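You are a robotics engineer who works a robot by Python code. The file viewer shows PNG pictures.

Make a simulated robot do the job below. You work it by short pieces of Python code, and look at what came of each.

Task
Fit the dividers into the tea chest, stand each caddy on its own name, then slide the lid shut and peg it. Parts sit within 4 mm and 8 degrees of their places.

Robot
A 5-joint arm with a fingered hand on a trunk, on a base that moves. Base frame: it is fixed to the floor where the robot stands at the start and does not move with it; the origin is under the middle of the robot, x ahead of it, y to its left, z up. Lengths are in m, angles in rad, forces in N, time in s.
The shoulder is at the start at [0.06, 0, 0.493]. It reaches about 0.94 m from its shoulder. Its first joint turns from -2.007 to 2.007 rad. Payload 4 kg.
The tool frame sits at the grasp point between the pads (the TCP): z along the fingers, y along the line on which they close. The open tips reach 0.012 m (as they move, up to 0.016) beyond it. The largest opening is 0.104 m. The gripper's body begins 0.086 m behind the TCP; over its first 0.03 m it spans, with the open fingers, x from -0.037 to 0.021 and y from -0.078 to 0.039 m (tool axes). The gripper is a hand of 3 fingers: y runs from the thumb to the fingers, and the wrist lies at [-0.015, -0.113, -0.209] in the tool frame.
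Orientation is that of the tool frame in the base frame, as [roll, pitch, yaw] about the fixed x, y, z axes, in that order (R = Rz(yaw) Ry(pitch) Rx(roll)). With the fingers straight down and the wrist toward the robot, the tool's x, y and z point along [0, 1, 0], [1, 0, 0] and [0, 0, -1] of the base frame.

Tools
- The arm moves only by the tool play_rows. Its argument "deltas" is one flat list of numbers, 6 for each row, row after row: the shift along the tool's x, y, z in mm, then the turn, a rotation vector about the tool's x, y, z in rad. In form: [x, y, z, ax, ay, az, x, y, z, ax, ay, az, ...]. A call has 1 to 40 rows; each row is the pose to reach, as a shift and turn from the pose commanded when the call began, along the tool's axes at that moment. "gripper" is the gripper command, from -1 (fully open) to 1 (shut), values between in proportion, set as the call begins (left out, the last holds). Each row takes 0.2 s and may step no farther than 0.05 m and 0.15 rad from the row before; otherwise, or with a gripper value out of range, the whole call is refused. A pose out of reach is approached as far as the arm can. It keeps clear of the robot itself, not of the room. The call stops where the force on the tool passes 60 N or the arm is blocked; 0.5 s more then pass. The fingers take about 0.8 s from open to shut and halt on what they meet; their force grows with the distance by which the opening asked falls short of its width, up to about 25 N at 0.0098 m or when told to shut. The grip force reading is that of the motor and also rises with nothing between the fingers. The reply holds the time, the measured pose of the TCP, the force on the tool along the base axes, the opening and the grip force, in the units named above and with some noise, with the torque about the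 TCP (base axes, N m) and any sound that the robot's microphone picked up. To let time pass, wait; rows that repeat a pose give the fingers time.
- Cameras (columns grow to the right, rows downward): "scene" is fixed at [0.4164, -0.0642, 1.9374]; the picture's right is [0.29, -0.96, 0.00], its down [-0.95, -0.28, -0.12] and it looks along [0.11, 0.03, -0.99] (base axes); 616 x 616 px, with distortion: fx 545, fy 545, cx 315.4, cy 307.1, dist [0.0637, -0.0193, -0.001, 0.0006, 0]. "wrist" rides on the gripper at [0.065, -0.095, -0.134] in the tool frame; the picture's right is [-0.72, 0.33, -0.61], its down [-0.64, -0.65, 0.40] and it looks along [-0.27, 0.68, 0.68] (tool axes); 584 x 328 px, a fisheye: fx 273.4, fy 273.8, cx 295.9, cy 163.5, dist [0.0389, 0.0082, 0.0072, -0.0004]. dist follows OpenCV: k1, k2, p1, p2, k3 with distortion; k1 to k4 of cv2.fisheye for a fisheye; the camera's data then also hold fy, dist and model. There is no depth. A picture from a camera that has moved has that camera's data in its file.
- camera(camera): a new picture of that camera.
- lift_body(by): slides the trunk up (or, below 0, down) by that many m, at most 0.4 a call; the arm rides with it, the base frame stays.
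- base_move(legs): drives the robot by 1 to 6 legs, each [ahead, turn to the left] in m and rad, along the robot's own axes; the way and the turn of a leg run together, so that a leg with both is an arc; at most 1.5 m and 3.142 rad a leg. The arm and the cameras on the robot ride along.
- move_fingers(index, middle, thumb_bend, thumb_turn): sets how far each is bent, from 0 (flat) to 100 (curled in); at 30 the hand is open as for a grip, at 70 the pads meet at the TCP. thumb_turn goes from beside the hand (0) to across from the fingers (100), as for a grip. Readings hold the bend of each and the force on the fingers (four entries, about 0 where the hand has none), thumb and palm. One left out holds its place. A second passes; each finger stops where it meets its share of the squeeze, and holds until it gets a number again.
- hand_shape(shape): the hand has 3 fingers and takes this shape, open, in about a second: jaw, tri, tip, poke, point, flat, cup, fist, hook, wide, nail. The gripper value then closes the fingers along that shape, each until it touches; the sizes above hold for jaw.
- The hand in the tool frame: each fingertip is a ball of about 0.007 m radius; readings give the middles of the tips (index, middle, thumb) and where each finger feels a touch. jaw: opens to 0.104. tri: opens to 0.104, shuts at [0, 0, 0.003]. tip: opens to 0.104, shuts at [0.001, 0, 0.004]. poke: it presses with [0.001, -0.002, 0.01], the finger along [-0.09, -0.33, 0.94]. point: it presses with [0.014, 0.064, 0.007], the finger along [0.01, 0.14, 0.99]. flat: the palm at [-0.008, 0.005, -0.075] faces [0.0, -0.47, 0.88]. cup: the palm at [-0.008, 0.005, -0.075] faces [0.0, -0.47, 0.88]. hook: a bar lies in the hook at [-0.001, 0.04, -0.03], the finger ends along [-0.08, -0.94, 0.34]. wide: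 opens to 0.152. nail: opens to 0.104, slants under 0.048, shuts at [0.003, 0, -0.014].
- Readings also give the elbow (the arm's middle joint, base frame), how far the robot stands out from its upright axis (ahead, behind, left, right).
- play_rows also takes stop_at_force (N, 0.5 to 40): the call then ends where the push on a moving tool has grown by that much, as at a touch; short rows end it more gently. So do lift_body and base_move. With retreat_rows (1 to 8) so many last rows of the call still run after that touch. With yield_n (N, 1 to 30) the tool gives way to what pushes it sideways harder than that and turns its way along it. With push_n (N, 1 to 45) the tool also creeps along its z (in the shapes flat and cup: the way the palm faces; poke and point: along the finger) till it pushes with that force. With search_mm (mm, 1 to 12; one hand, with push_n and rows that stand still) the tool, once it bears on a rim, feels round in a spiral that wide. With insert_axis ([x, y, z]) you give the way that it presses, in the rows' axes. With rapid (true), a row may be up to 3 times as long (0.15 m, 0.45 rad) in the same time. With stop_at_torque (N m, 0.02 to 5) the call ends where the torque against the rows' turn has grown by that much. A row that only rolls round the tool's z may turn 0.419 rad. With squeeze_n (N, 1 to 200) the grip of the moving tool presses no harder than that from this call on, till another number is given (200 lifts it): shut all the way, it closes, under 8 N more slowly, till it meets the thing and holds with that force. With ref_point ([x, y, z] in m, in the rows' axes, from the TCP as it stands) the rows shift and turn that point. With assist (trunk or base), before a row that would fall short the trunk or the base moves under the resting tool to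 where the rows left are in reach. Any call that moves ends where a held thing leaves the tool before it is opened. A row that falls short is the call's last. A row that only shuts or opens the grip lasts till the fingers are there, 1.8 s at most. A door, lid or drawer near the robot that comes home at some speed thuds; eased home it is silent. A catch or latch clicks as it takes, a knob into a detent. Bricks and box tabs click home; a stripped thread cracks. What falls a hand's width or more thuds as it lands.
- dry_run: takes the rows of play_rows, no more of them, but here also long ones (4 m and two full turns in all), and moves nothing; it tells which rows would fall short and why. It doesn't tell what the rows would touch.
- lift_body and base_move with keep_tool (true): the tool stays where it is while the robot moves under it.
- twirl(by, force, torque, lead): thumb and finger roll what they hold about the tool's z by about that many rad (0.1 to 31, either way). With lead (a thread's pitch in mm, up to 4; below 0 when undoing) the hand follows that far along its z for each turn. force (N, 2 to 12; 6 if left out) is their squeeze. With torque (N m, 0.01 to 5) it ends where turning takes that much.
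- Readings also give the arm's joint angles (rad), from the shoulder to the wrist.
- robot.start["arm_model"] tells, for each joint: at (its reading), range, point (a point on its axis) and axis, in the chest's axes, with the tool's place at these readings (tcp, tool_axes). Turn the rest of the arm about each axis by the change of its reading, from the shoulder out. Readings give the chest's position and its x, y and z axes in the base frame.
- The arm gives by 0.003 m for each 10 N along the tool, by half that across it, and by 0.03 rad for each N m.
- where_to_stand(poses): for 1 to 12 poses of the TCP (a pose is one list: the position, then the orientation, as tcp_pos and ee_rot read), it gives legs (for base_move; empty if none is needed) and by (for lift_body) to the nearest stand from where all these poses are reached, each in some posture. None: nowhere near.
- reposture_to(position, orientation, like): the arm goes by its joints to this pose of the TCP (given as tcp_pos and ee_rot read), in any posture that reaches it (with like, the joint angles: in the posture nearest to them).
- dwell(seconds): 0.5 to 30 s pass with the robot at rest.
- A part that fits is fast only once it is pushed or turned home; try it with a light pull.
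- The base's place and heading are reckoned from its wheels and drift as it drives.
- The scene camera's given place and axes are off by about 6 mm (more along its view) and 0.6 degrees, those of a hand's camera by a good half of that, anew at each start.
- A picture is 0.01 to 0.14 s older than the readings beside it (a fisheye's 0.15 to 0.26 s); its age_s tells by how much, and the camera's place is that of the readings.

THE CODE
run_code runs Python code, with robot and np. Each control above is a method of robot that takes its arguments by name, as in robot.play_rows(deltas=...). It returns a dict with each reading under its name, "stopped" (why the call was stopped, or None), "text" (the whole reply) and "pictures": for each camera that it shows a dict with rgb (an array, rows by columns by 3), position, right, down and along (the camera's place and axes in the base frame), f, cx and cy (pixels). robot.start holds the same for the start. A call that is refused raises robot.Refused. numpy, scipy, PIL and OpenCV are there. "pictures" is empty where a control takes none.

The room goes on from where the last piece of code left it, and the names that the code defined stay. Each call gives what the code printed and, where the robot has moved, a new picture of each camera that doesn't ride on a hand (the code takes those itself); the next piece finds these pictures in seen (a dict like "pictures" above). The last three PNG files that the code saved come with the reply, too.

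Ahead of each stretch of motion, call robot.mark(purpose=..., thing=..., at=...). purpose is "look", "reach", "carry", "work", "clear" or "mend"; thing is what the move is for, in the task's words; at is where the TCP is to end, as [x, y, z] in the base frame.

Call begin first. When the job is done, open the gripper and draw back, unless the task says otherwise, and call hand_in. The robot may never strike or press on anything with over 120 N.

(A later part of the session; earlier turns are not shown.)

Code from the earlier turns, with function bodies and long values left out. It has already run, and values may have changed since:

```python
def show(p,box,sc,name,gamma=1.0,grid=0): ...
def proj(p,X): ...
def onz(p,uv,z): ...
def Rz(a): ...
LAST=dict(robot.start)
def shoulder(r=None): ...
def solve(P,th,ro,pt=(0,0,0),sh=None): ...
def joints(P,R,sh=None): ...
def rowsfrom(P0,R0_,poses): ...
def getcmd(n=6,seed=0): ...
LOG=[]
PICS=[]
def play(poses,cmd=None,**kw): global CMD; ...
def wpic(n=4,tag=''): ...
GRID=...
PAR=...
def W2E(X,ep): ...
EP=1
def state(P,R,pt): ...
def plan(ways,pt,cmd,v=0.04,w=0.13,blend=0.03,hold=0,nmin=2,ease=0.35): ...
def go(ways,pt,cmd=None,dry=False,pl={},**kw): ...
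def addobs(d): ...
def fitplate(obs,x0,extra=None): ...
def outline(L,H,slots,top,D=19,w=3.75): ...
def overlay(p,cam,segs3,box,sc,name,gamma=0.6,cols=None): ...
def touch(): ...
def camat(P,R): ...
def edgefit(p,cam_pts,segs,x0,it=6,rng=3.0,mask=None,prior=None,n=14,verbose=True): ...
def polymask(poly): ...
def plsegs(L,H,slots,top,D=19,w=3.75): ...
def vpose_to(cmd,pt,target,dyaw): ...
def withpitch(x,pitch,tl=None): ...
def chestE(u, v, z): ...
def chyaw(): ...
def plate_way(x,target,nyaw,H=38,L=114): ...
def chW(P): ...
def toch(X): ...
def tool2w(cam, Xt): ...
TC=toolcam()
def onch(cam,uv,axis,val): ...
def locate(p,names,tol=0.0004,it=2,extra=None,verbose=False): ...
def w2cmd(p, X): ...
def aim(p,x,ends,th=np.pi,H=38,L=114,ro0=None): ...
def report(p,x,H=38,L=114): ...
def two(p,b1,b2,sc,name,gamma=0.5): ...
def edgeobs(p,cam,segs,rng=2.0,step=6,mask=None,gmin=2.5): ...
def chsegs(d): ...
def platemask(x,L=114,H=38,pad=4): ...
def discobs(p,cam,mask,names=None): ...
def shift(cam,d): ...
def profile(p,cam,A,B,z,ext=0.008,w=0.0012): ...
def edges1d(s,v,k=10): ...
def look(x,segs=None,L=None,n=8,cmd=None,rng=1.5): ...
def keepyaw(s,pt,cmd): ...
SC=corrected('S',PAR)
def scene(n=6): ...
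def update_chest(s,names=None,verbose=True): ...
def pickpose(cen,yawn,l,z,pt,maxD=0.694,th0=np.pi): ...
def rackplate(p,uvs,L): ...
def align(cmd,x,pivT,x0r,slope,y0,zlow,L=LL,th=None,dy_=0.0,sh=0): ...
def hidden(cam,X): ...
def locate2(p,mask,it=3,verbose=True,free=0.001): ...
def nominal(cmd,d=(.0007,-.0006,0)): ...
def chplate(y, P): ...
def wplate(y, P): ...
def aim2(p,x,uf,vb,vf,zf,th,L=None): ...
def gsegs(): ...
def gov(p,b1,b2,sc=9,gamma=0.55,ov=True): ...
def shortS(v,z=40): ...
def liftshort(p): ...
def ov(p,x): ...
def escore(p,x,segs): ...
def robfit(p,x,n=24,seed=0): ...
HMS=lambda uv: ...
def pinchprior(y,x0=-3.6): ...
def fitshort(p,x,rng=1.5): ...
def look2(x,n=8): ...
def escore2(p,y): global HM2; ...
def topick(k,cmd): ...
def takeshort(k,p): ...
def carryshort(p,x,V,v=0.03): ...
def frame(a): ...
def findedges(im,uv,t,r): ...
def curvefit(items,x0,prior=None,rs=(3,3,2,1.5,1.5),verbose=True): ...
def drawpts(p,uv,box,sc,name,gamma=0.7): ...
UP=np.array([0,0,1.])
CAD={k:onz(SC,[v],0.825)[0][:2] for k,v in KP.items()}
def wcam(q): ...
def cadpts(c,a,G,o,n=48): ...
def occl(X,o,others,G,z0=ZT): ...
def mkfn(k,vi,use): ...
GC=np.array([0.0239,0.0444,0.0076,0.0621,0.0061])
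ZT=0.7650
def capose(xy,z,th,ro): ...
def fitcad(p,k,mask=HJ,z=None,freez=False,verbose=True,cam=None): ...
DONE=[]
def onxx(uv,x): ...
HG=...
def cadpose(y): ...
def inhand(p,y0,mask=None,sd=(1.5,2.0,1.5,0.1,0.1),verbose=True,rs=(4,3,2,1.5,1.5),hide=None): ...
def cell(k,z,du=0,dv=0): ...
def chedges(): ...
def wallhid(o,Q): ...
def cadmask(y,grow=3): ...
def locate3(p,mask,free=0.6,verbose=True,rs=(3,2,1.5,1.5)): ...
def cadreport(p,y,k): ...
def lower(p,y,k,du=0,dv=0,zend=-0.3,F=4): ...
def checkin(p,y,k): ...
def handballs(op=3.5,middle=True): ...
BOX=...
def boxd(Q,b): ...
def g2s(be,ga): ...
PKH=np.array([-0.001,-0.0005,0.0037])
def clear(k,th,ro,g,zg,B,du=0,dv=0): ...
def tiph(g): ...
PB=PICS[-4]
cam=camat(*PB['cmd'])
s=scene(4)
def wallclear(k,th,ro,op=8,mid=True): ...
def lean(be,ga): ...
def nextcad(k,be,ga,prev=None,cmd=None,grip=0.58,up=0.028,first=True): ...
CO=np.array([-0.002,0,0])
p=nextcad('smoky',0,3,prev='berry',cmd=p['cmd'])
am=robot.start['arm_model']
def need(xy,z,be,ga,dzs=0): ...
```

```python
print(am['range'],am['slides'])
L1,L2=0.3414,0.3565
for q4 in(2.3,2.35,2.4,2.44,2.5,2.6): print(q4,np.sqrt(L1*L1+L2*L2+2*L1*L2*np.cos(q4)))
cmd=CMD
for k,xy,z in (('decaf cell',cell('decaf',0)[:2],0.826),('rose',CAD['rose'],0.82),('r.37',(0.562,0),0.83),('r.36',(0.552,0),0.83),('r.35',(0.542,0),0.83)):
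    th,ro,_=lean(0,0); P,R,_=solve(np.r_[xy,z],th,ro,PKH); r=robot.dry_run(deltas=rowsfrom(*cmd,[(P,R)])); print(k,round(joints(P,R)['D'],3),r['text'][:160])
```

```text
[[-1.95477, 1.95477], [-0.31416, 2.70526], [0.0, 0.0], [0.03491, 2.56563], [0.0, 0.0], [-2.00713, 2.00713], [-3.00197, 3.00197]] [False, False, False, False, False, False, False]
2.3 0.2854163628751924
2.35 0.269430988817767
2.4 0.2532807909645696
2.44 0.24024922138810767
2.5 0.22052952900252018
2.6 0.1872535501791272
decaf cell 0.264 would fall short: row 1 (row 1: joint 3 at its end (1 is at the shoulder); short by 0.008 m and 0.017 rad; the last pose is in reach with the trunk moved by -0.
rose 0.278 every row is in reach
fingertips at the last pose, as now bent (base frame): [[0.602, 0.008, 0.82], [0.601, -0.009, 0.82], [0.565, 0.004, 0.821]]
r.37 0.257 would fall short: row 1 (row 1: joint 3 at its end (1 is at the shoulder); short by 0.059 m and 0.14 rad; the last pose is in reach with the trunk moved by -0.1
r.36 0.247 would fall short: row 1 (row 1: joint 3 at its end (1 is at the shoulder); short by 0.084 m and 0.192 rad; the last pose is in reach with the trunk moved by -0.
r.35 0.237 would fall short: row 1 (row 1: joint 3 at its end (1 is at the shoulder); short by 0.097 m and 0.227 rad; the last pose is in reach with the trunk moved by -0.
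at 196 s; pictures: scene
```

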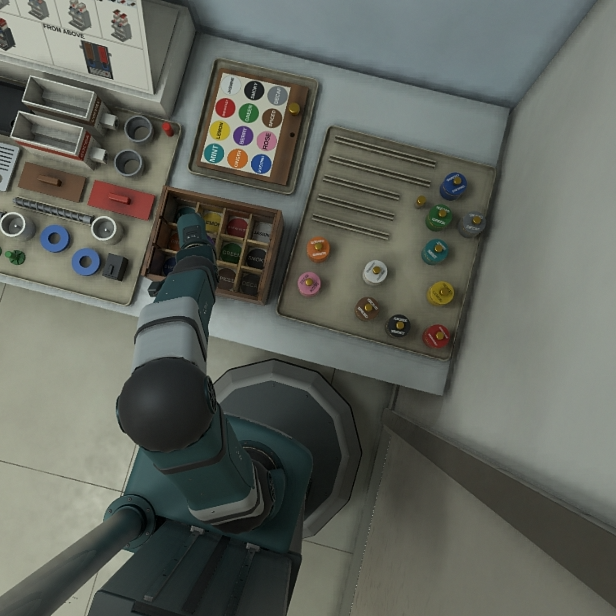

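```python
def tocyl(s): d=s[:2]-shoulder()[:2]; return np.r_[np.hypot(*d),np.arctan2(d[1],d[0]),s[2:]]
def fromcyl(c): return np.r_[shoulder()[:2]+c[0]*np.array([np.cos(c[1]),np.sin(c[1])]),c[2:]]
def hop(s0,e,za,zb,r0=0.022,r1=0.035,n=60):
    "up from s0 to height za, round the shoulder, down from zb to e; rounded corners. dense list of states"
    a=s0.copy(); a[2]=za; b=e.copy(); b[2]=zb; ca,cb=tocyl(a),tocyl(b)
    mid=np.array([fromcyl(ca+(cb-ca)*t) for t in np.linspace(0,1,n)]); L=np.r_[0,np.cumsum(np.linalg.norm(np.diff(mid[:,:3],axis=0),axis=1))]
    at=lambda l:np.array([np.interp(l,L,mid[:,k]) for k in range(5)])
    v0=min(r0,za-s0[2]); v1=min(r1,zb-e[2]); h0=min(2*r0,L[-1]*0.45); h1=min(2*r1,L[-1]*0.45)
    bez=lambda p0,p1,p2:[(1-t)**2*p0+2*t*(1-t)*p1+t*t*p2 for t in np.linspace(0,1,14)]
    return bez(a-[0,0,v0,0,0],a,at(h0))+[at(l) for l in np.linspace(h0,L[-1]-h1,30)[1:-1]]+bez(at(L[-1]-h1),b,b-[0,0,v1,0,0])+[e]
def nextcad(k,be,ga,prev=None,cmd=None,grip=0.58,up=0.028,za=0.89):
    "let go (if holding), rise, go over caddy k; picture"
    th,ro,g=lean(be,ga); cmd=cmd or (getcmd()[:2] if LAST['stopped'] else CMD); s0=state(*cmd,PKH)
    e=np.r_[W2E(np.r_[CAD[k],ZT+0.056+up],EP)+CO,th,ro]; W=hop(s0,e,za,0.88)
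    poses=plan(W,PKH,cmd,v=0.045,blend=0.0005); t=robot.dry_run(deltas=rowsfrom(*cmd,poses))['text']
    if not t.startswith('every row'): print(t); return
    if prev:
        robot.mark(purpose='clear',thing=prev+' caddy',at=[float(v) for v in cmd[0]+[0,0,0.045]])
        r=play([cmd],cmd,gripper=grip); DONE.append(prev)
    robot.mark(purpose='reach',thing=k+' caddy',at=[float(v) for v in solve(e[:3]-[0,0,up],th,ro,PKH)[0]])
    r=go(W,PKH,cmd=cmd,pl=dict(v=0.045,blend=0.0005,hold=2))
    p=wpic(6); p['cmd']=CMD; p['thro']=(th,ro); y,uv=fitcad(p,k); p['y']=y
    drawpts(p,uv,(130,100,400,328),4.5,'w1.png'); return p
print(DONE)
p=nextcad('smoky',0,3,cmd=CMD)
```

```text
['berry']
code24:23: RuntimeWarning: divide by zero encountered in scalar divide
  p0=b+(a-b)*min(bl/la,0.5 if i>1 else 0.999); p1=b+(c-b)*min(bl/lc,0.5 if i<len(W)-2 else 0.999)
stop: None | t 200.3 tcp [0.5488, -0.2023, 0.8518] [3.091, 0.001, 1.019] F [0.1, -0.1, -0.9] T [-0.01, -0.01, -0.02] w 0.0232 gf 0.1
   bend [62.0, 62.0, 61.0, 100.0] ff [0.1, 0.1, 0.1, 0.0, 0.0, 0.0] tips [[0.0054, 0.0188, 0.0041], [-0.0107, 0.0173, 0.004], [0.0, -0.0188, 0.0027]] q [0.555, 0.215, 0.0, 2.51, 0.0, -0.276, -0.002] chest [0.1322, 0.0007, 1.0408]
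    {'mean force': [-0.1, 0.02, -0.25], "joints allow a turn about the tool's z of": [0.0, 0.0]}
curvefit n [76] med 0.15
smoky [ 550.6 -203.2  765. ] vs plan [-0.5  0.1 -0. ]
at 200 s; pictures: scene, w1.png
```

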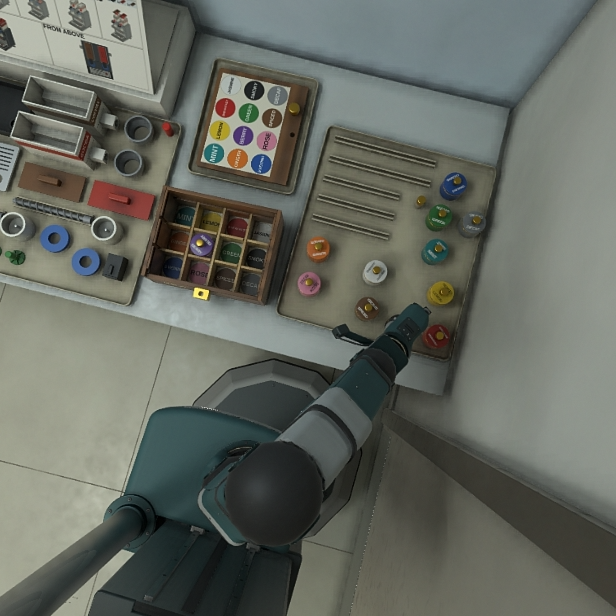

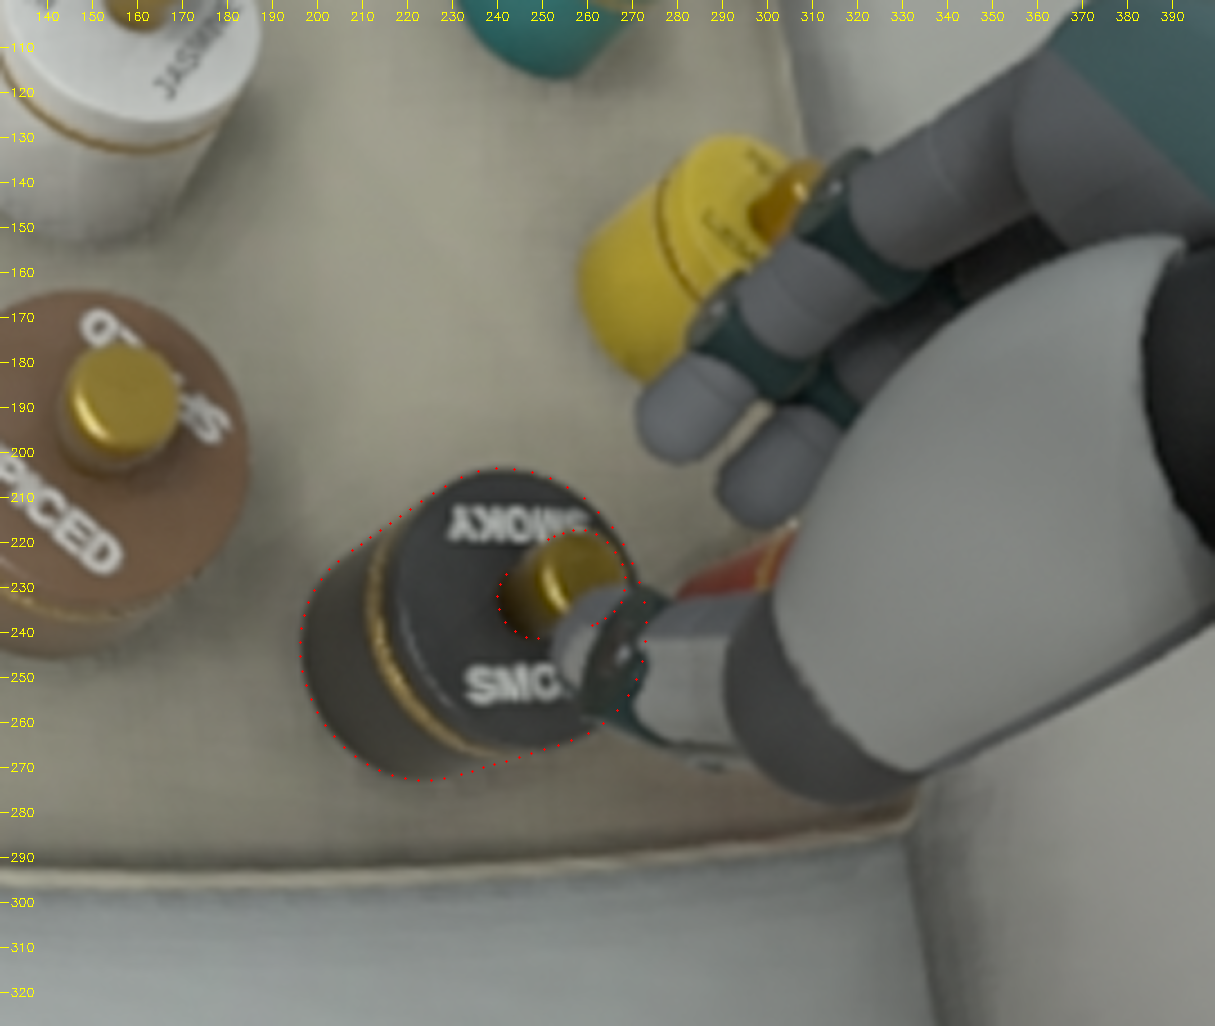

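```python
import warnings; warnings.filterwarnings('ignore')
PKC=np.array([-0.0014,0.0014,0.0037])
def take(p,k,zg=0.0545,pt=None,sq=12):
    pt=PKC if pt is None else pt; th,ro=p['thro']; y=p['y']; g=np.r_[y[:2],y[2]+zg,th,ro]
    r=go([g+[0,0,0.016,0,0],g],pt,cmd=p['cmd'],pl=dict(v=0.014,blend=0.005,hold=0))
    r=play([CMD],CMD,gripper=1,squeeze_n=sq)
    q=wpic(4); q['cmd']=CMD; q['thro']=(th,ro)
    a=CMD[1].T@UP; y0=np.r_[pt*1000+a*(52.5-zg*1000)*1.0,np.arcsin(a[1]),-np.arcsin(a[0])]
    yh=inhand(q,y0); print('upright would be',np.round(np.degrees(y0[3:]),1)); drawpts(q,q['cuv'],(190,120,400,310),5,'w2.png'); return q,yh
def carry(p,k,yh,z=47,du=0,dv=0):
    cmd=p['cmd']; pb,_=cadpose(yh); s0=state(*cmd,pb); th,ro=p['thro']
    e=np.r_[W2E(cell(k,z,du,dv),EP)-[0.0,-0.0004,0],th,ro]; W=hop(s0,e,0.868,0.868,r0=0.03,r1=0.012)
    robot.mark(purpose='carry',thing=k+' caddy',at=[float(v) for v in solve(e[:3]-[0,0,z/1000],th,ro,pb)[0]])
    r=go(W,pb,cmd=cmd,pl=dict(v=0.042,blend=0.0005,hold=2))
    if r is None: return None,yh
    q=wpic(8); q['cmd']=CMD; q['thro']=(th,ro); yh=inhand(q,yh)
    cm=cadmask(yh); locate3(q,lambda uv:HG(uv)|cm(uv)); q['q']=cadreport(q,yh,k); print('hand clearance at the seat',handclear(q,yh,k))
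    drawpts(q,np.r_[q['huv'],q['cuv']],(50,70,420,328),4,'w1.png'); return q,yh
MID=True
def handclear(p,y,k,zs=(0,3,6,9),du=0,dv=0,op=3.0):
    j=joints(*p['cmd']); c,a=cadpose(y); B=handballs(op,MID); out=[]
    for z in zs:
        P,R,_=solve(cell(k,z,du,dv),j['th'],j['ro'],c+a*0.02); Q=toch(P+[0,0,0.02]+(B[:,:3]+[0,1.5,0])/1000@R.T)
        D=np.array([boxd(Q,b)-B[:,3] for b in BOX]); out.append(round(float(D.min()),1))
    return out,np.unravel_index(D.argmin(),D.shape)
p,yh=take(p,'smoky')
if min(LAST['finger forces'][i] for i in(0,4))>2: p,yh=carry(p,'smoky',yh)
```

```text
stop: None | t 201.3 tcp [0.5506, -0.201, 0.8243] [3.092, -0.001, 1.022] F [-0.1, 0.0, 0.7] T [0.02, 0.0, 0.01] w 0.0232 gf 0.0
   bend [62.0, 62.0, 61.0, 100.0] ff [0.1, 0.0, 0.0, 0.0, 0.0, 0.0] tips [[0.0054, 0.0188, 0.0041], [-0.0107, 0.0173, 0.004], [0.0, -0.0188, 0.0027]] q [0.55, 0.316, 0.0, 2.51, 0.0, -0.379, 0.0] chest [0.1322, 0.0008, 1.0408]
    {"joints allow a turn about the tool's z of": [0.0, 0.0]}
stop: None | t 202.4 tcp [0.5505, -0.2008, 0.8243] [3.092, -0.001, 1.022] F [-0.1, -0.3, -0.6] T [0.02, 0.03, 0.0] w 0.0094 gf 12.3
   bend [67.0, 68.0, 66.0, 100.0] ff [4.8, 2.5, 0.0, 0.1, 6.9, 0.0] tips [[0.006, 0.0113, 0.0034], [-0.0115, 0.0098, 0.0047], [-0.0003, -0.0133, 0.0025]] q [0.55, 0.316, 0.0, 2.512, 0.0, -0.379, 0.002] chest [0.1322, 0.0008, 1.0408]
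    {'mean force': [0.09, 0.22, 0.17], 'touch': [[0.0026, 0.0064, 0.0025], [-0.0078, 0.0059, 0.0038], [-0.0016, -0.0066, 0.0024]], "joints allow a turn about the tool's z of": [0.0, 0.0]}
in hand [-2.6  2.4  7.9] [4.6 0.5]
upright would be [ 3. -0.]
stop: None | t 206.2 tcp [0.6034, 0.1294, 0.8792] [3.092, -0.003, 1.834] F [0.7, 0.1, -1.1] T [-0.01, -0.01, 0.02] w 0.0079 gf 12.0
   bend [69.0, 68.0, 66.0, 100.0] ff [8.9, 7.3, 0.1, 0.1, 9.8, 0.0] tips [[0.006, 0.0088, 0.0037], [-0.0106, 0.009, 0.0037], [0.0014, -0.0119, 0.0026]] q [-0.267, 0.173, 0.0, 2.44, 0.0, -0.168, 0.005] chest [0.1321, 0.0008, 1.0408]
    {'mean force': [0.38, -0.28, -1.08], 'touch': [[0.0026, 0.006, 0.0028], [-0.0071, 0.0058, 0.0028], [-0.0005, -0.0075, 0.0028]], "joints allow a turn about the tool's z of": [0.0, 0.0]}
in hand [-3.5  2.3  5.7] [4.4 3.7]
curvefit n [335] med 0.19
locate d mm [-0.2  1.  -0.2] deg [0.07 0.14 0.09] chest [ 0.  -0.1] -0.03
smoky base off [-0.5  3.7 49.2] lid off [ 1.2  1.  93.5]
hand clearance at the seat ([11.3, 11.3, 11.3, 11.3], (np.int64(5), np.int64(24)))
at 206 s; pictures: scene, w2.png, w1.png
```

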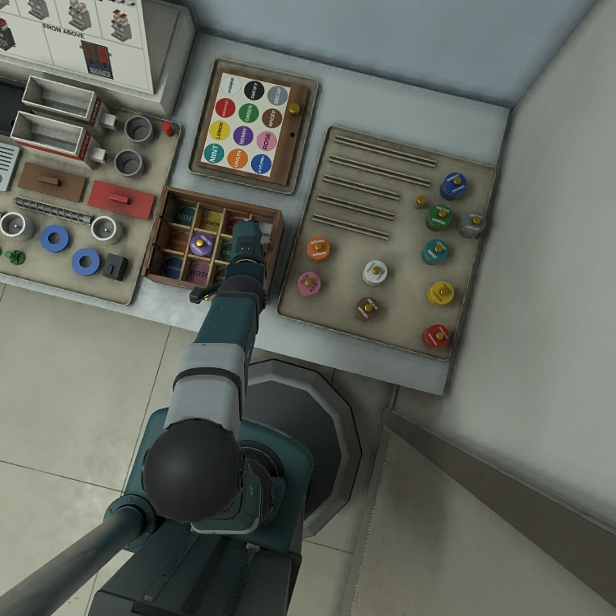

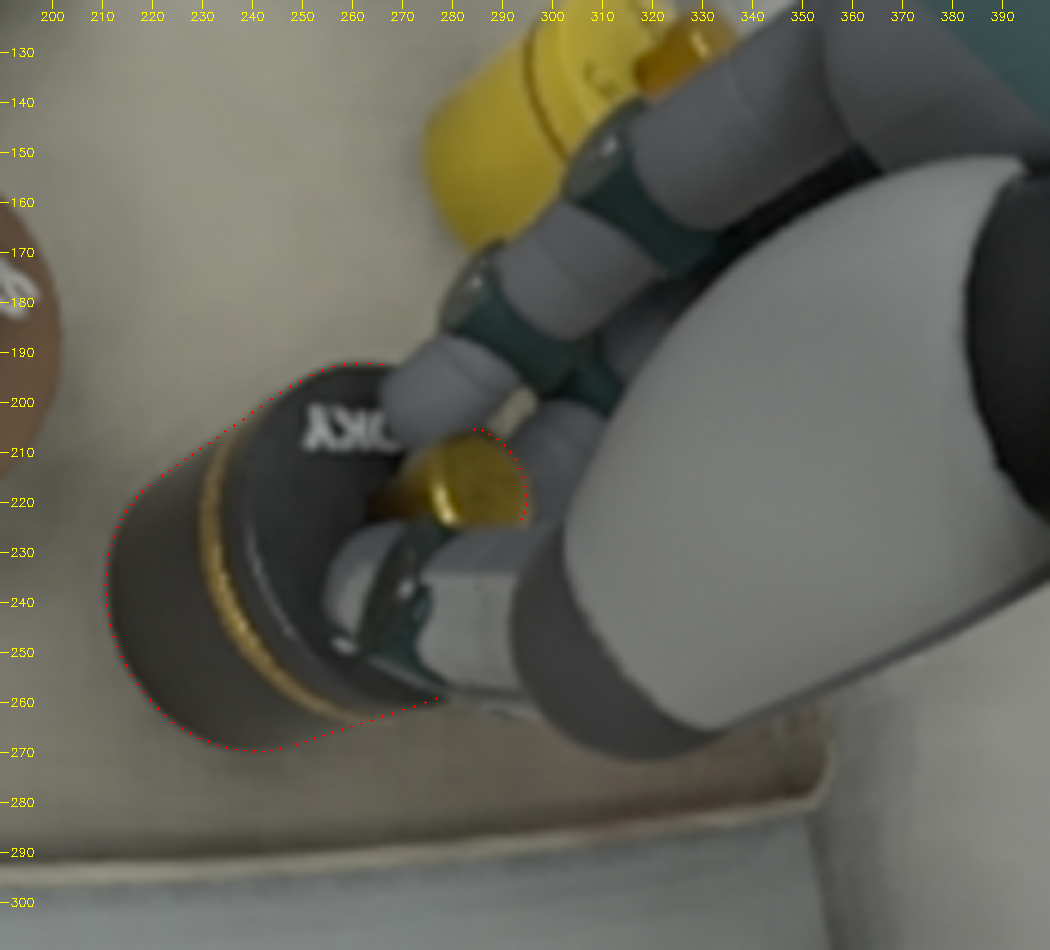

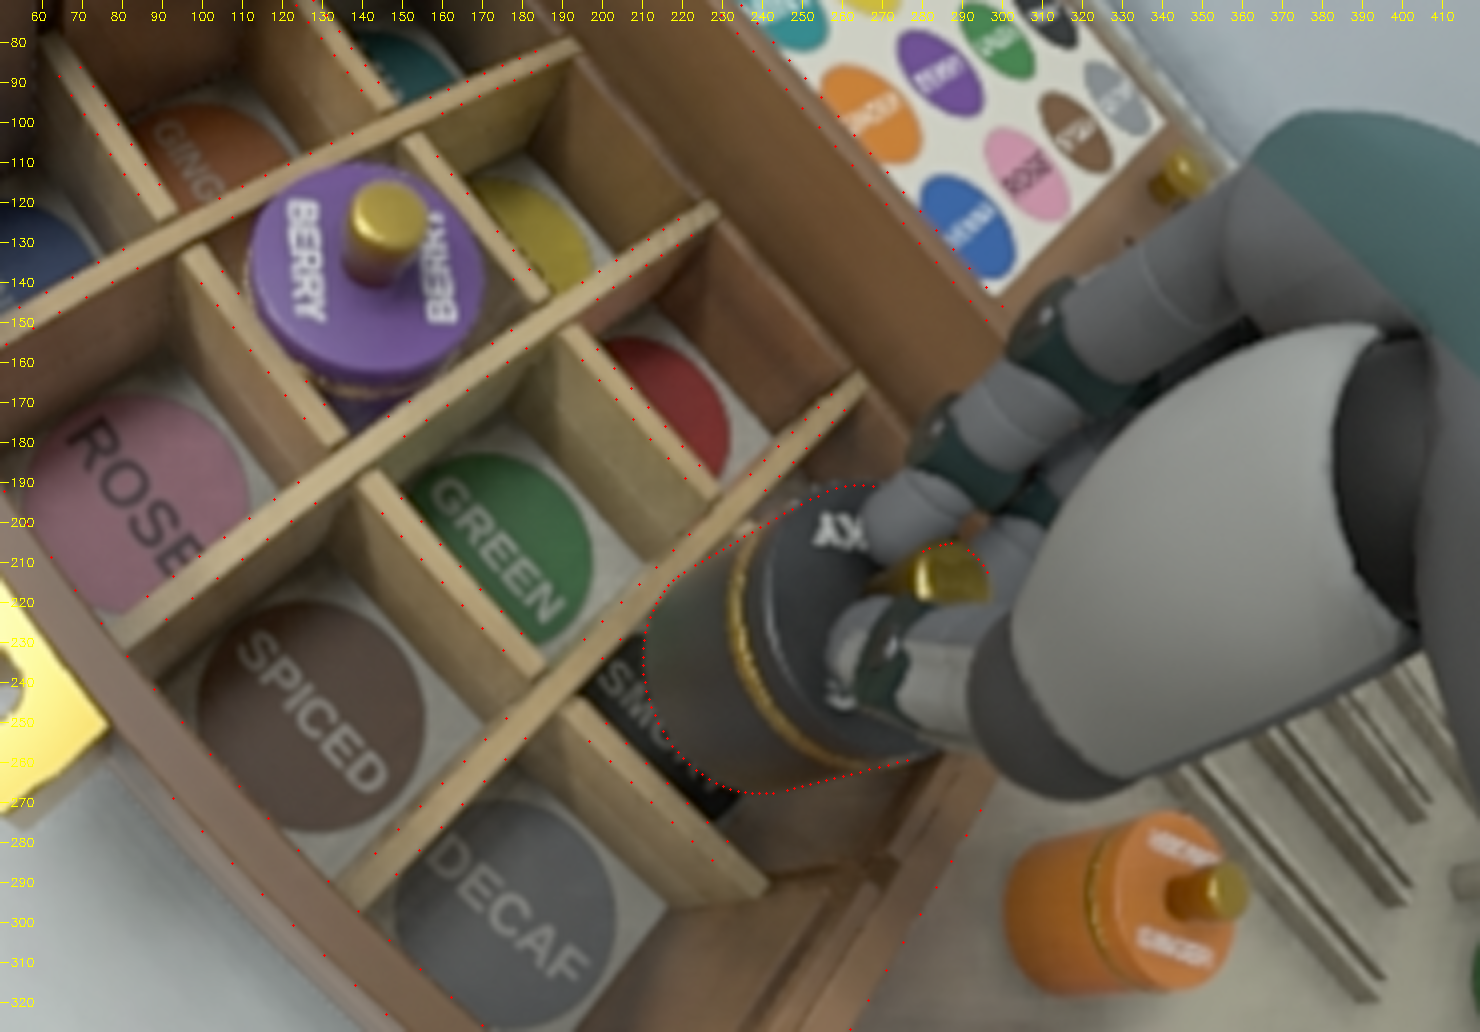

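```python
def lower(p,y,k,du=0,dv=0,zend=-1.0,F=4):
    P,R=p['true']; c,a=cadpose(y); ax=(R@a)@Rz(PAR['CH'][3]); j=joints(*p['cmd']); ln=ax[:2]*20
    uv=np.array(GRID[k])*57.; d=np.array([du,dv]); e0=np.clip(-ln+d,-0.9,0.9); e1=np.clip(-ln+d,-2,2)
    W=[np.r_[w2cmd(p,chW([q]))[0],j['th'],j['ro']] for q in (np.r_[uv+e0,43],np.r_[uv+e0,37],np.r_[uv+e1,zend+GC[0]*1000*np.linalg.norm(ax[:2])])]
    r=go(W,c,cmd=p['cmd'],pl=dict(v=0.0062,blend=0.0015,hold=0,ease=0.75),stop_at_force=F); print(LOG[-1].get('touch'))
    q=wpic(4); q['cmd']=getcmd()[:2] if LAST['stopped'] else CMD
    cm=cadmask(y); locate3(q,lambda uv:HG(uv)|cm(uv)); cadreport(q,y,k); show(q,(130,100,400,328),4,'w1.png',0.7,10); return q
p=lower(p,yh,'smoky')
```

```text
stop: None | t 208.7 tcp [0.6045, 0.1262, 0.8315] [3.09, 0.0, 1.831] F [0.4, 0.3, 0.2] T [0.05, -0.02, 0.02] w 0.0083 gf 11.3
   bend [68.0, 68.0, 66.0, 100.0] ff [8.1, 7.2, 0.1, 0.0, 10.1, 0.0] tips [[0.0057, 0.01, 0.0042], [-0.0108, 0.01, 0.0037], [0.0008, -0.0118, 0.0018]] q [-0.26, 0.325, 0.0, 2.45, 0.0, -0.33, -0.002] chest [0.1321, 0.0008, 1.0408]
    {'touch': [[0.0023, 0.0066, 0.0033], [-0.0083, 0.0073, 0.003], [-0.0004, -0.0064, 0.0021]], "joints allow a turn about the tool's z of": [0.0, 0.0]}
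[[0.0023, 0.0066, 0.0033], [-0.0083, 0.0073, 0.003], [-0.0004, -0.0064, 0.0021]]
curvefit n [268] med 0.22
locate d mm [-0.8 -0.1  0. ] deg [-0.25 -0.    0.19] chest [0.1 0. ] -0.03
smoky base off [-1.3 -0.3  0.9] lid off [ 0.2 -2.7 45.2]
at 209 s; pictures: scene, w1.png
```

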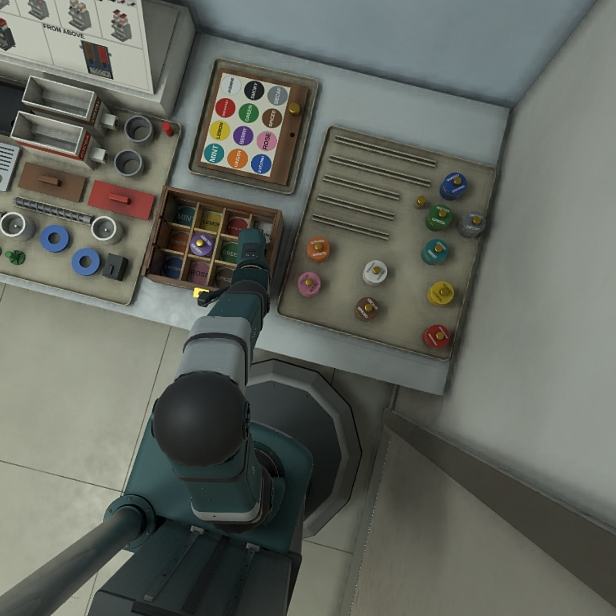

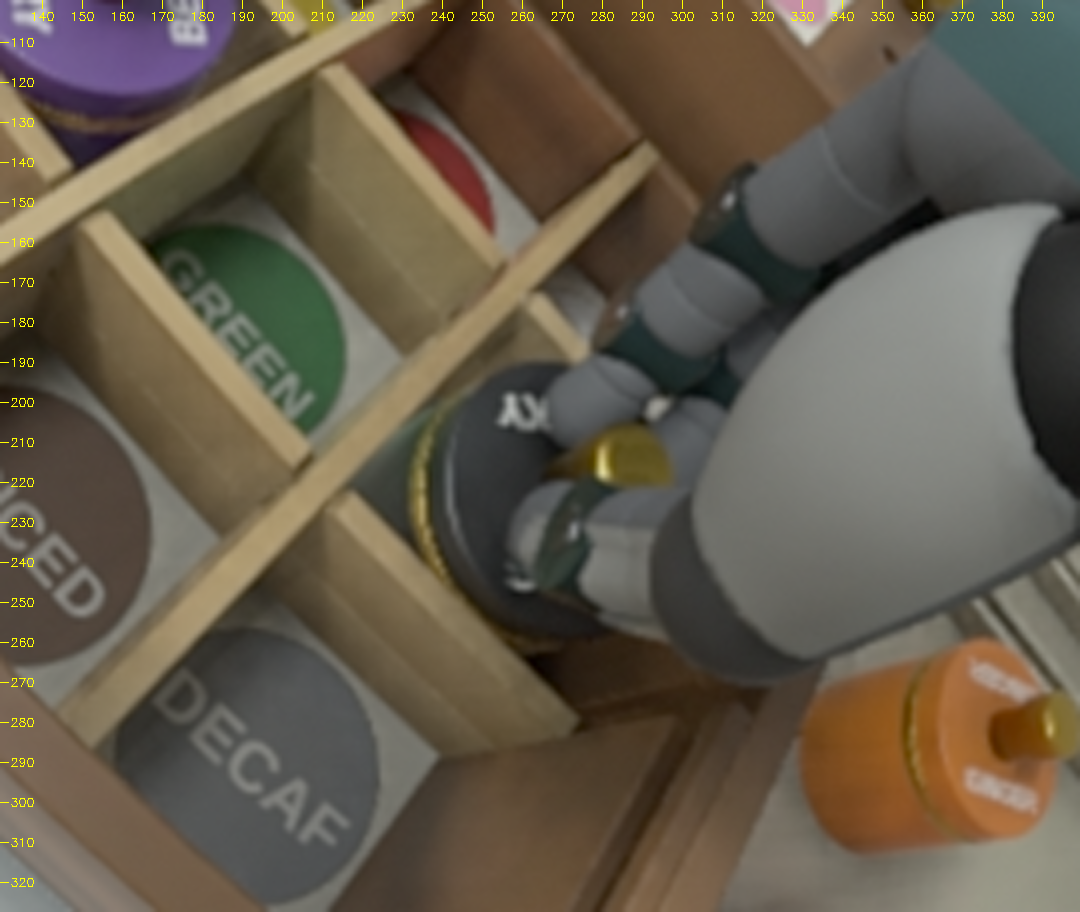

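```python
B=handballs(4.0,True)
for k,opts in (('ginger',[(4,3),(8,3),(8,6),(10,3)]),('rose',[(0,0),(0,-4),(0,-8),(-6,-4)]),('spiced',[(0,0),(0,-4),(0,-8),(-6,-4)]),('evening',[(6,-4),(8,-8),(10,-6)]),('decaf',[(-12,-4),(-12,-8),(-12,0)])):
    print(k,[(o,round(clear(k,*lean(*o),57.0,B)[0],1),round(clear(k,*lean(*o),61.0,B,du=1.0 if k!='ginger' else 0)[0],1)) for o in opts])
p=nextcad('ginger',8,4,prev='smoky',cmd=p['cmd'])
```

```text
ginger [((4, 3), np.float64(2.4), np.float64(3.0)), ((8, 3), np.float64(5.8), np.float64(6.0)), ((8, 6), np.float64(6.0), np.float64(6.2)), ((10, 3), np.float64(7.4), np.float64(7.4))]
rose [((0, 0), np.float64(-0.0), np.float64(2.8)), ((0, -4), np.float64(1.7), np.float64(4.2)), ((0, -8), np.float64(3.2), np.float64(5.6)), ((-6, -4), np.float64(2.5), np.float64(5.2))]
spiced [((0, 0), np.float64(-1.0), np.float64(1.8)), ((0, -4), np.float64(0.7), np.float64(3.3)), ((0, -8), np.float64(2.3), np.float64(4.8)), ((-6, -4), np.float64(1.3), np.float64(4.0))]
evening [((6, -4), np.float64(1.8), np.float64(2.5)), ((8, -8), np.float64(2.9), np.float64(4.1)), ((10, -6), np.float64(1.8), np.float64(4.3))]
decaf [((-12, -4), np.float64(0.6), np.float64(3.4)), ((-12, -8), np.float64(2.4), np.float64(5.0)), ((-12, 0), np.float64(-1.5), np.float64(1.6))]
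stop: None | t 209.7 tcp [0.6045, 0.1262, 0.8314] [3.09, -0.001, 1.833] F [-1.2, 0.2, 0.8] T [0.03, 0.02, 0.03] w 0.0223 gf 0.0
   bend [61.0, 62.0, 61.0, 100.0] ff [0.0, 0.0, 0.0, 0.0, 0.0, 0.0] tips [[0.006, 0.019, 0.004], [-0.0108, 0.0183, 0.004], [-0.0005, -0.0192, 0.0028]] q [-0.26, 0.325, 0.0, 2.45, 0.0, -0.33, -0.002] chest [0.1322, 0.0008, 1.0408]
    {'mean force': [0.15, 0.28, 0.06], "joints allow a turn about the tool's z of": [0.0, 0.0]}
stop: None | t 211.8 tcp [0.6577, 0.0063, 0.8522] [3.073, -0.143, 1.373] F [-0.2, 0.2, -0.5] T [-0.01, 0.04, 0.04] w 0.0224 gf 0.0
   bend [61.0, 62.0, 61.0, 100.0] ff [0.0, 0.0, 0.1, 0.1, 0.0, 0.0] tips [[0.006, 0.0182, 0.004], [-0.0108, 0.0183, 0.004], [0.0015, -0.0186, 0.0023]] q [0.035, 0.323, 0.0, 2.365, 0.0, -0.271, 0.216] chest [0.1323, 0.0008, 1.0408]
    {'mean force': [-0.31, 0.07, -0.02], "joints allow a turn about the tool's z of": [0.0, 0.0]}
curvefit n [65] med 0.16
ginger [660.6   2.1 765. ] vs plan [-0.2 -1.9  0. ]
at 212 s; pictures: scene, w1.png
```

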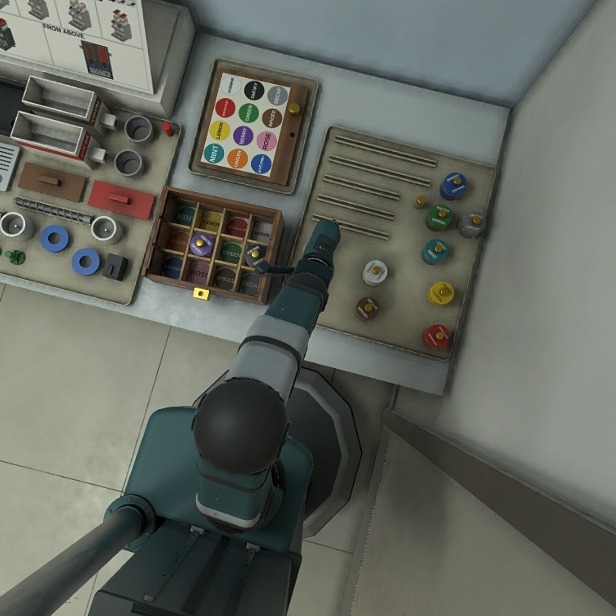

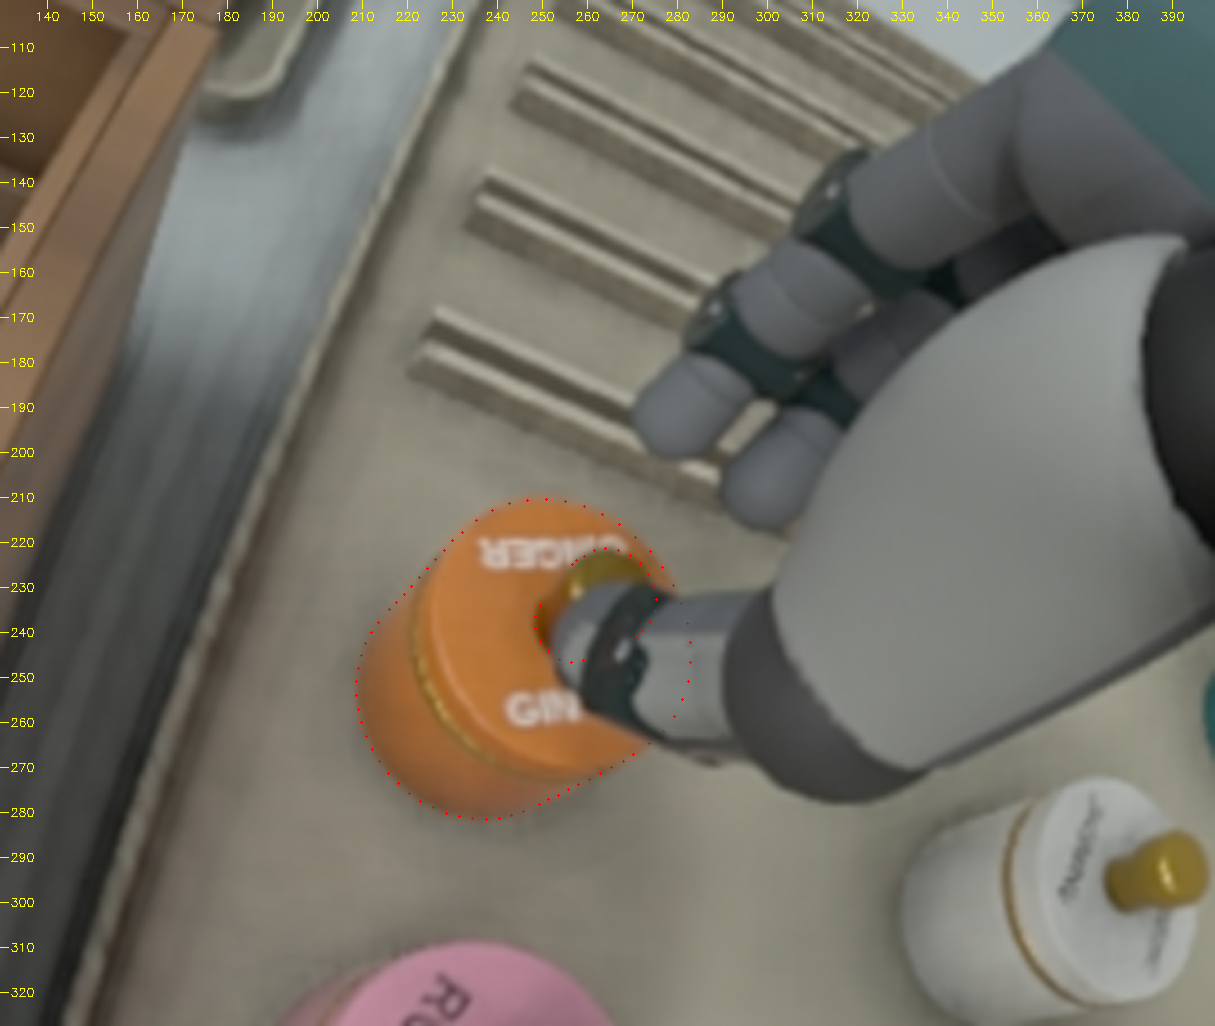

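```python
HJ=polymask([(268,190),(283,162),(314,130),(355,108),(368,94),(470,100),(584,130),(584,328),(470,328),(405,235),(335,281),(300,281),(262,268),(249,250),(250,232),(262,226),(288,227),(286,208),(272,203)])
PKC=np.array([-0.002,0.0016,0.0037])
p,yh=take(p,'ginger',zg=0.054)
if min(LAST['finger forces'][i] for i in(0,4))>2: p,yh=carry(p,'ginger',yh,z=48,dv=-5)
```

```text
stop: None | t 212.9 tcp [0.658, 0.005, 0.8237] [3.073, -0.141, 1.373] F [0.5, -0.3, 1.8] T [0.0, 0.03, 0.0] w 0.0223 gf 0.0
   bend [61.0, 62.0, 61.0, 100.0] ff [0.0, 0.0, 0.1, 0.0, 1.5, 0.0] tips [[0.006, 0.0182, 0.004], [-0.0108, 0.0183, 0.004], [0.0016, -0.018, 0.0032]] q [0.038, 0.415, 0.0, 2.358, 0.0, -0.358, 0.213] chest [0.132, 0.0008, 1.0409]
    {'touch': [None, None, [-0.0052, -0.0197, 0.0109]], "joints allow a turn about the tool's z of": [0.0, 0.0]}
stop: None | t 214.0 tcp [0.6581, 0.0049, 0.8238] [3.071, -0.14, 1.373] F [0.2, 0.1, 2.9] T [0.01, -0.01, 0.0] w 0.0062 gf 10.7
   bend [67.0, 69.0, 66.0, 100.0] ff [6.5, 2.3, 0.0, 0.1, 7.9, 0.1] tips [[0.0062, 0.0102, 0.0053], [-0.0112, 0.0085, 0.0046], [-0.0007, -0.0142, 0.0033]] q [0.04, 0.414, 0.0, 2.36, 0.0, -0.358, 0.211] chest [0.1321, 0.0009, 1.0408]
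    {'mean force': [0.02, 0.09, 2.49], 'touch': [[0.0043, 0.0056, 0.0039], [-0.0077, 0.0041, 0.0036], [-0.0014, -0.0085, 0.0028]], "joints allow a turn about the tool's z of": [0.0, 0.0]}
in hand [-1.   0.4  5.4] [ 4.8 -8.2]
upright would be [ 4. -8.]
stop: None | t 217.8 tcp [0.5915, 0.2922, 0.8781] [3.075, -0.142, 1.994] F [0.8, -0.1, -0.9] T [0.01, 0.0, 0.03] w 0.0058 gf 11.9
   bend [68.0, 70.0, 66.0, 100.0] ff [8.3, 4.0, 0.0, 0.0, 12.6, 0.0] tips [[0.0068, 0.0086, 0.0037], [-0.0114, 0.0079, 0.0028], [-0.0009, -0.0125, 0.0035]] q [-0.585, 0.309, 0.0, 2.26, 0.0, -0.152, 0.213] chest [0.1322, 0.0009, 1.0408]
    {'mean force': [0.37, 0.19, -0.74], 'touch': [[0.0047, 0.0057, 0.0038], [-0.0081, 0.0051, 0.003], [-0.0002, -0.0076, 0.0035]], "joints allow a turn about the tool's z of": [0.0, 0.0]}
in hand [ 0.  -1.1  1.3] [  3.6 -10.5]
curvefit n [146] med 0.13
locate d mm [-0.5  0.2  0.2] deg [-0.1   0.13  0.  ] chest [ 0.1 -0. ] -0.01
ginger base off [-0.7 -6.3 52.3] lid off [-1.5 -4.5 96.7]
hand clearance at the seat ([4.3, 4.4, 4.6, 4.8], (np.int64(4), np.int64(9)))
at 218 s; pictures: scene, w2.png, w1.png
```

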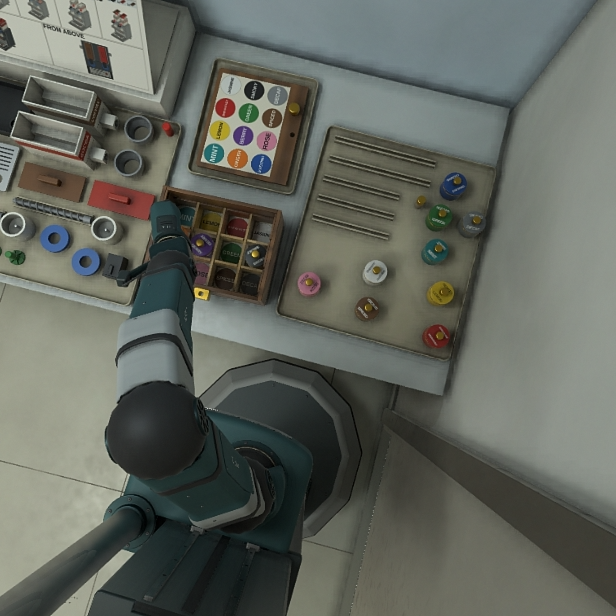

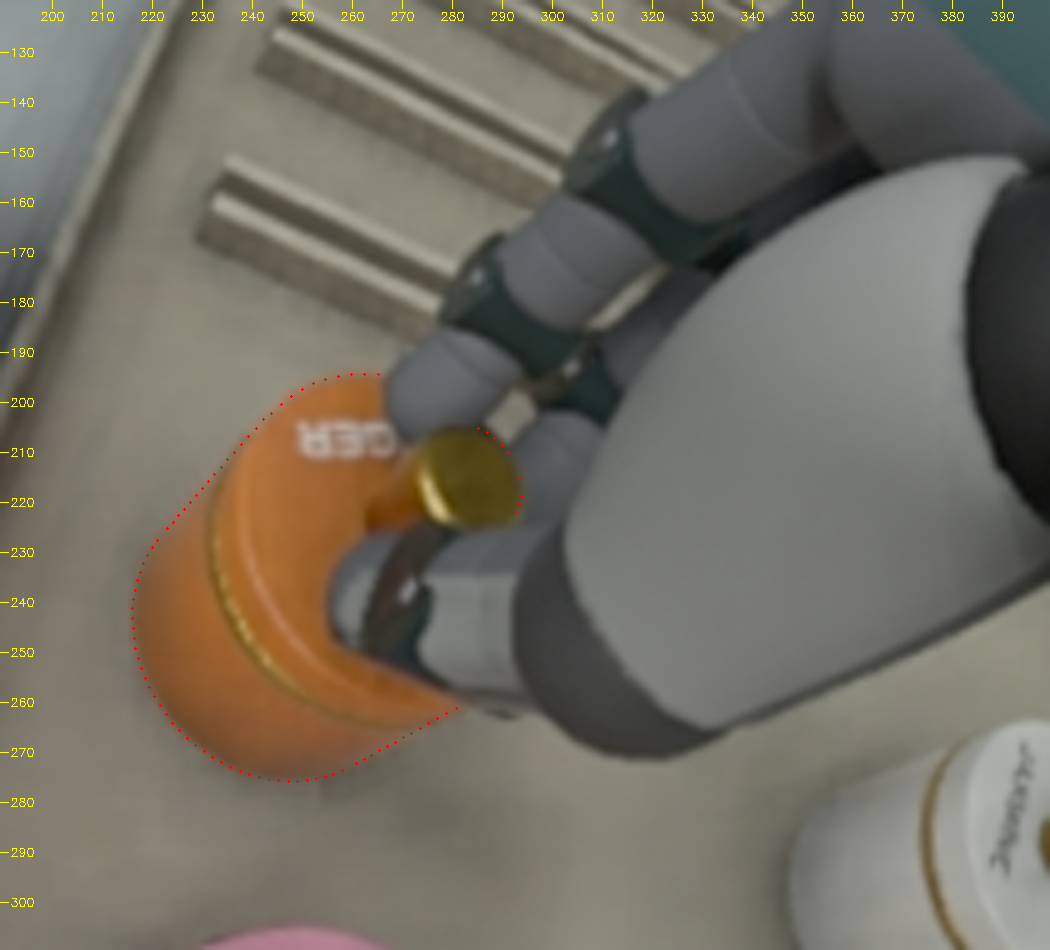

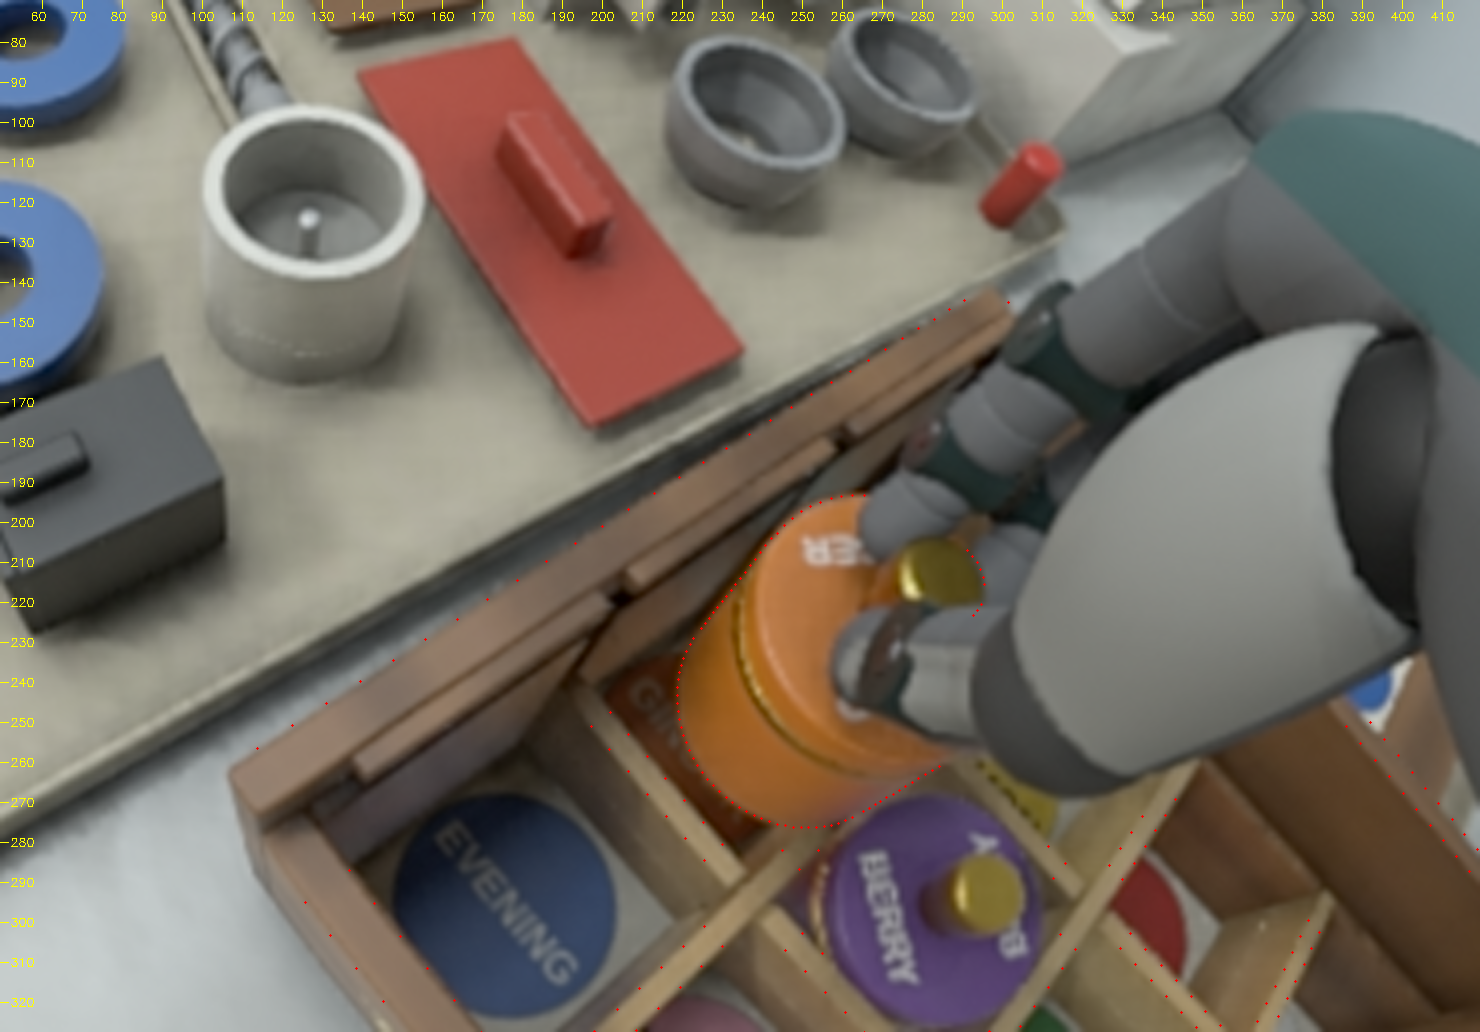

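```python
KXY=np.array([-0.8,-0.3])
def inhand(p,y0,mask=None,verbose=True,rs=(4,3,2,1.5,1.5),hide=None,**kw):
    mask=mask or HG
    def fn(y):
        c,a=cadpose(y); G=GC.copy(); G[0]+=y[5]/1000; X,T,Kd,ok=cadpts(c,a,G,TC['position'],n=80)
        if hide is not None: ok=ok&~hide(X)
        return TC,X,T,ok&(Kd!=5)
    y0=np.r_[y0[:5],0.]
    y=curvefit([(p['rgb'],mask,fn)],y0,prior=lambda y:0.6*np.r_[(y[:2]-KXY)/[0.7,0.4],(y[2]-y0[2])/3,(y[3:5]-y0[3:5])/0.1,y[5]/0.5],rs=rs,verbose=False)
    _,X,T,ok=fn(y); uv=proj(TC,X[ok]); p['cuv']=uv[~mask(uv)]
    if verbose: print('in hand',np.round(y[:3],1),np.round(np.degrees(y[3:5]),1),'dR',round(y[5],2))
    return y[:5]
yh=inhand(p,yh); cadreport(p,yh,'ginger')
PKC=np.array([-0.0008,-0.0002,0.0037])
p=lower(p,yh,'ginger',dv=-0.5)
```

```text
in hand [-0.5 -0.3  2.5] [  3.9 -10.4] dR 0.23
ginger base off [ 0.  -6.3 51.2] lid off [-0.5 -4.6 95.5]
stop: stopped in row 10: the force on the tool changed by as much as was asked; the commanded pose now lies on the row's line, as far along as the tool got | t 220.8 tcp [0.5937, 0.2973, 0.8296] [3.076, -0.14, 2.001] F [0.0, 0.6, 0.1] T [0.01, 0.01, 0.03] w 0.0061 gf 12.3
   bend [68.0, 70.0, 66.0, 100.0] ff [8.8, 4.5, 0.0, 0.0, 13.0, 0.0] tips [[0.0068, 0.0086, 0.0037], [-0.0114, 0.0079, 0.0028], [0.0006, -0.0128, 0.0024]] q [-0.592, 0.445, 0.0, 2.255, 0.0, -0.283, 0.211] chest [0.1322, 0.0008, 1.0408]
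    {'touch': [[0.0041, 0.0055, 0.0044], [-0.0076, 0.0064, 0.002], [-0.0005, -0.0075, 0.0037]], "joints allow a turn about the tool's z of": [0.0, 0.0], 'stopped in row 10': "the force on the tool changed by as much as was asked; the commanded pose now lies on the row's line, as far along as the tool got"}
[[0.0041, 0.0055, 0.0044], [-0.0076, 0.0064, 0.002], [-0.0005, -0.0075, 0.0037]]
curvefit n [100] med 0.15
locate d mm [ 0.  -1.1  0.4] deg [ 0.03 -0.25 -0.11] chest [-0.   0.1] 0.04
ginger base off [ 1.4 -2.1  2.3] lid off [ 0.5 -0.4 46.6]
at 221 s; pictures: scene, w1.png
```

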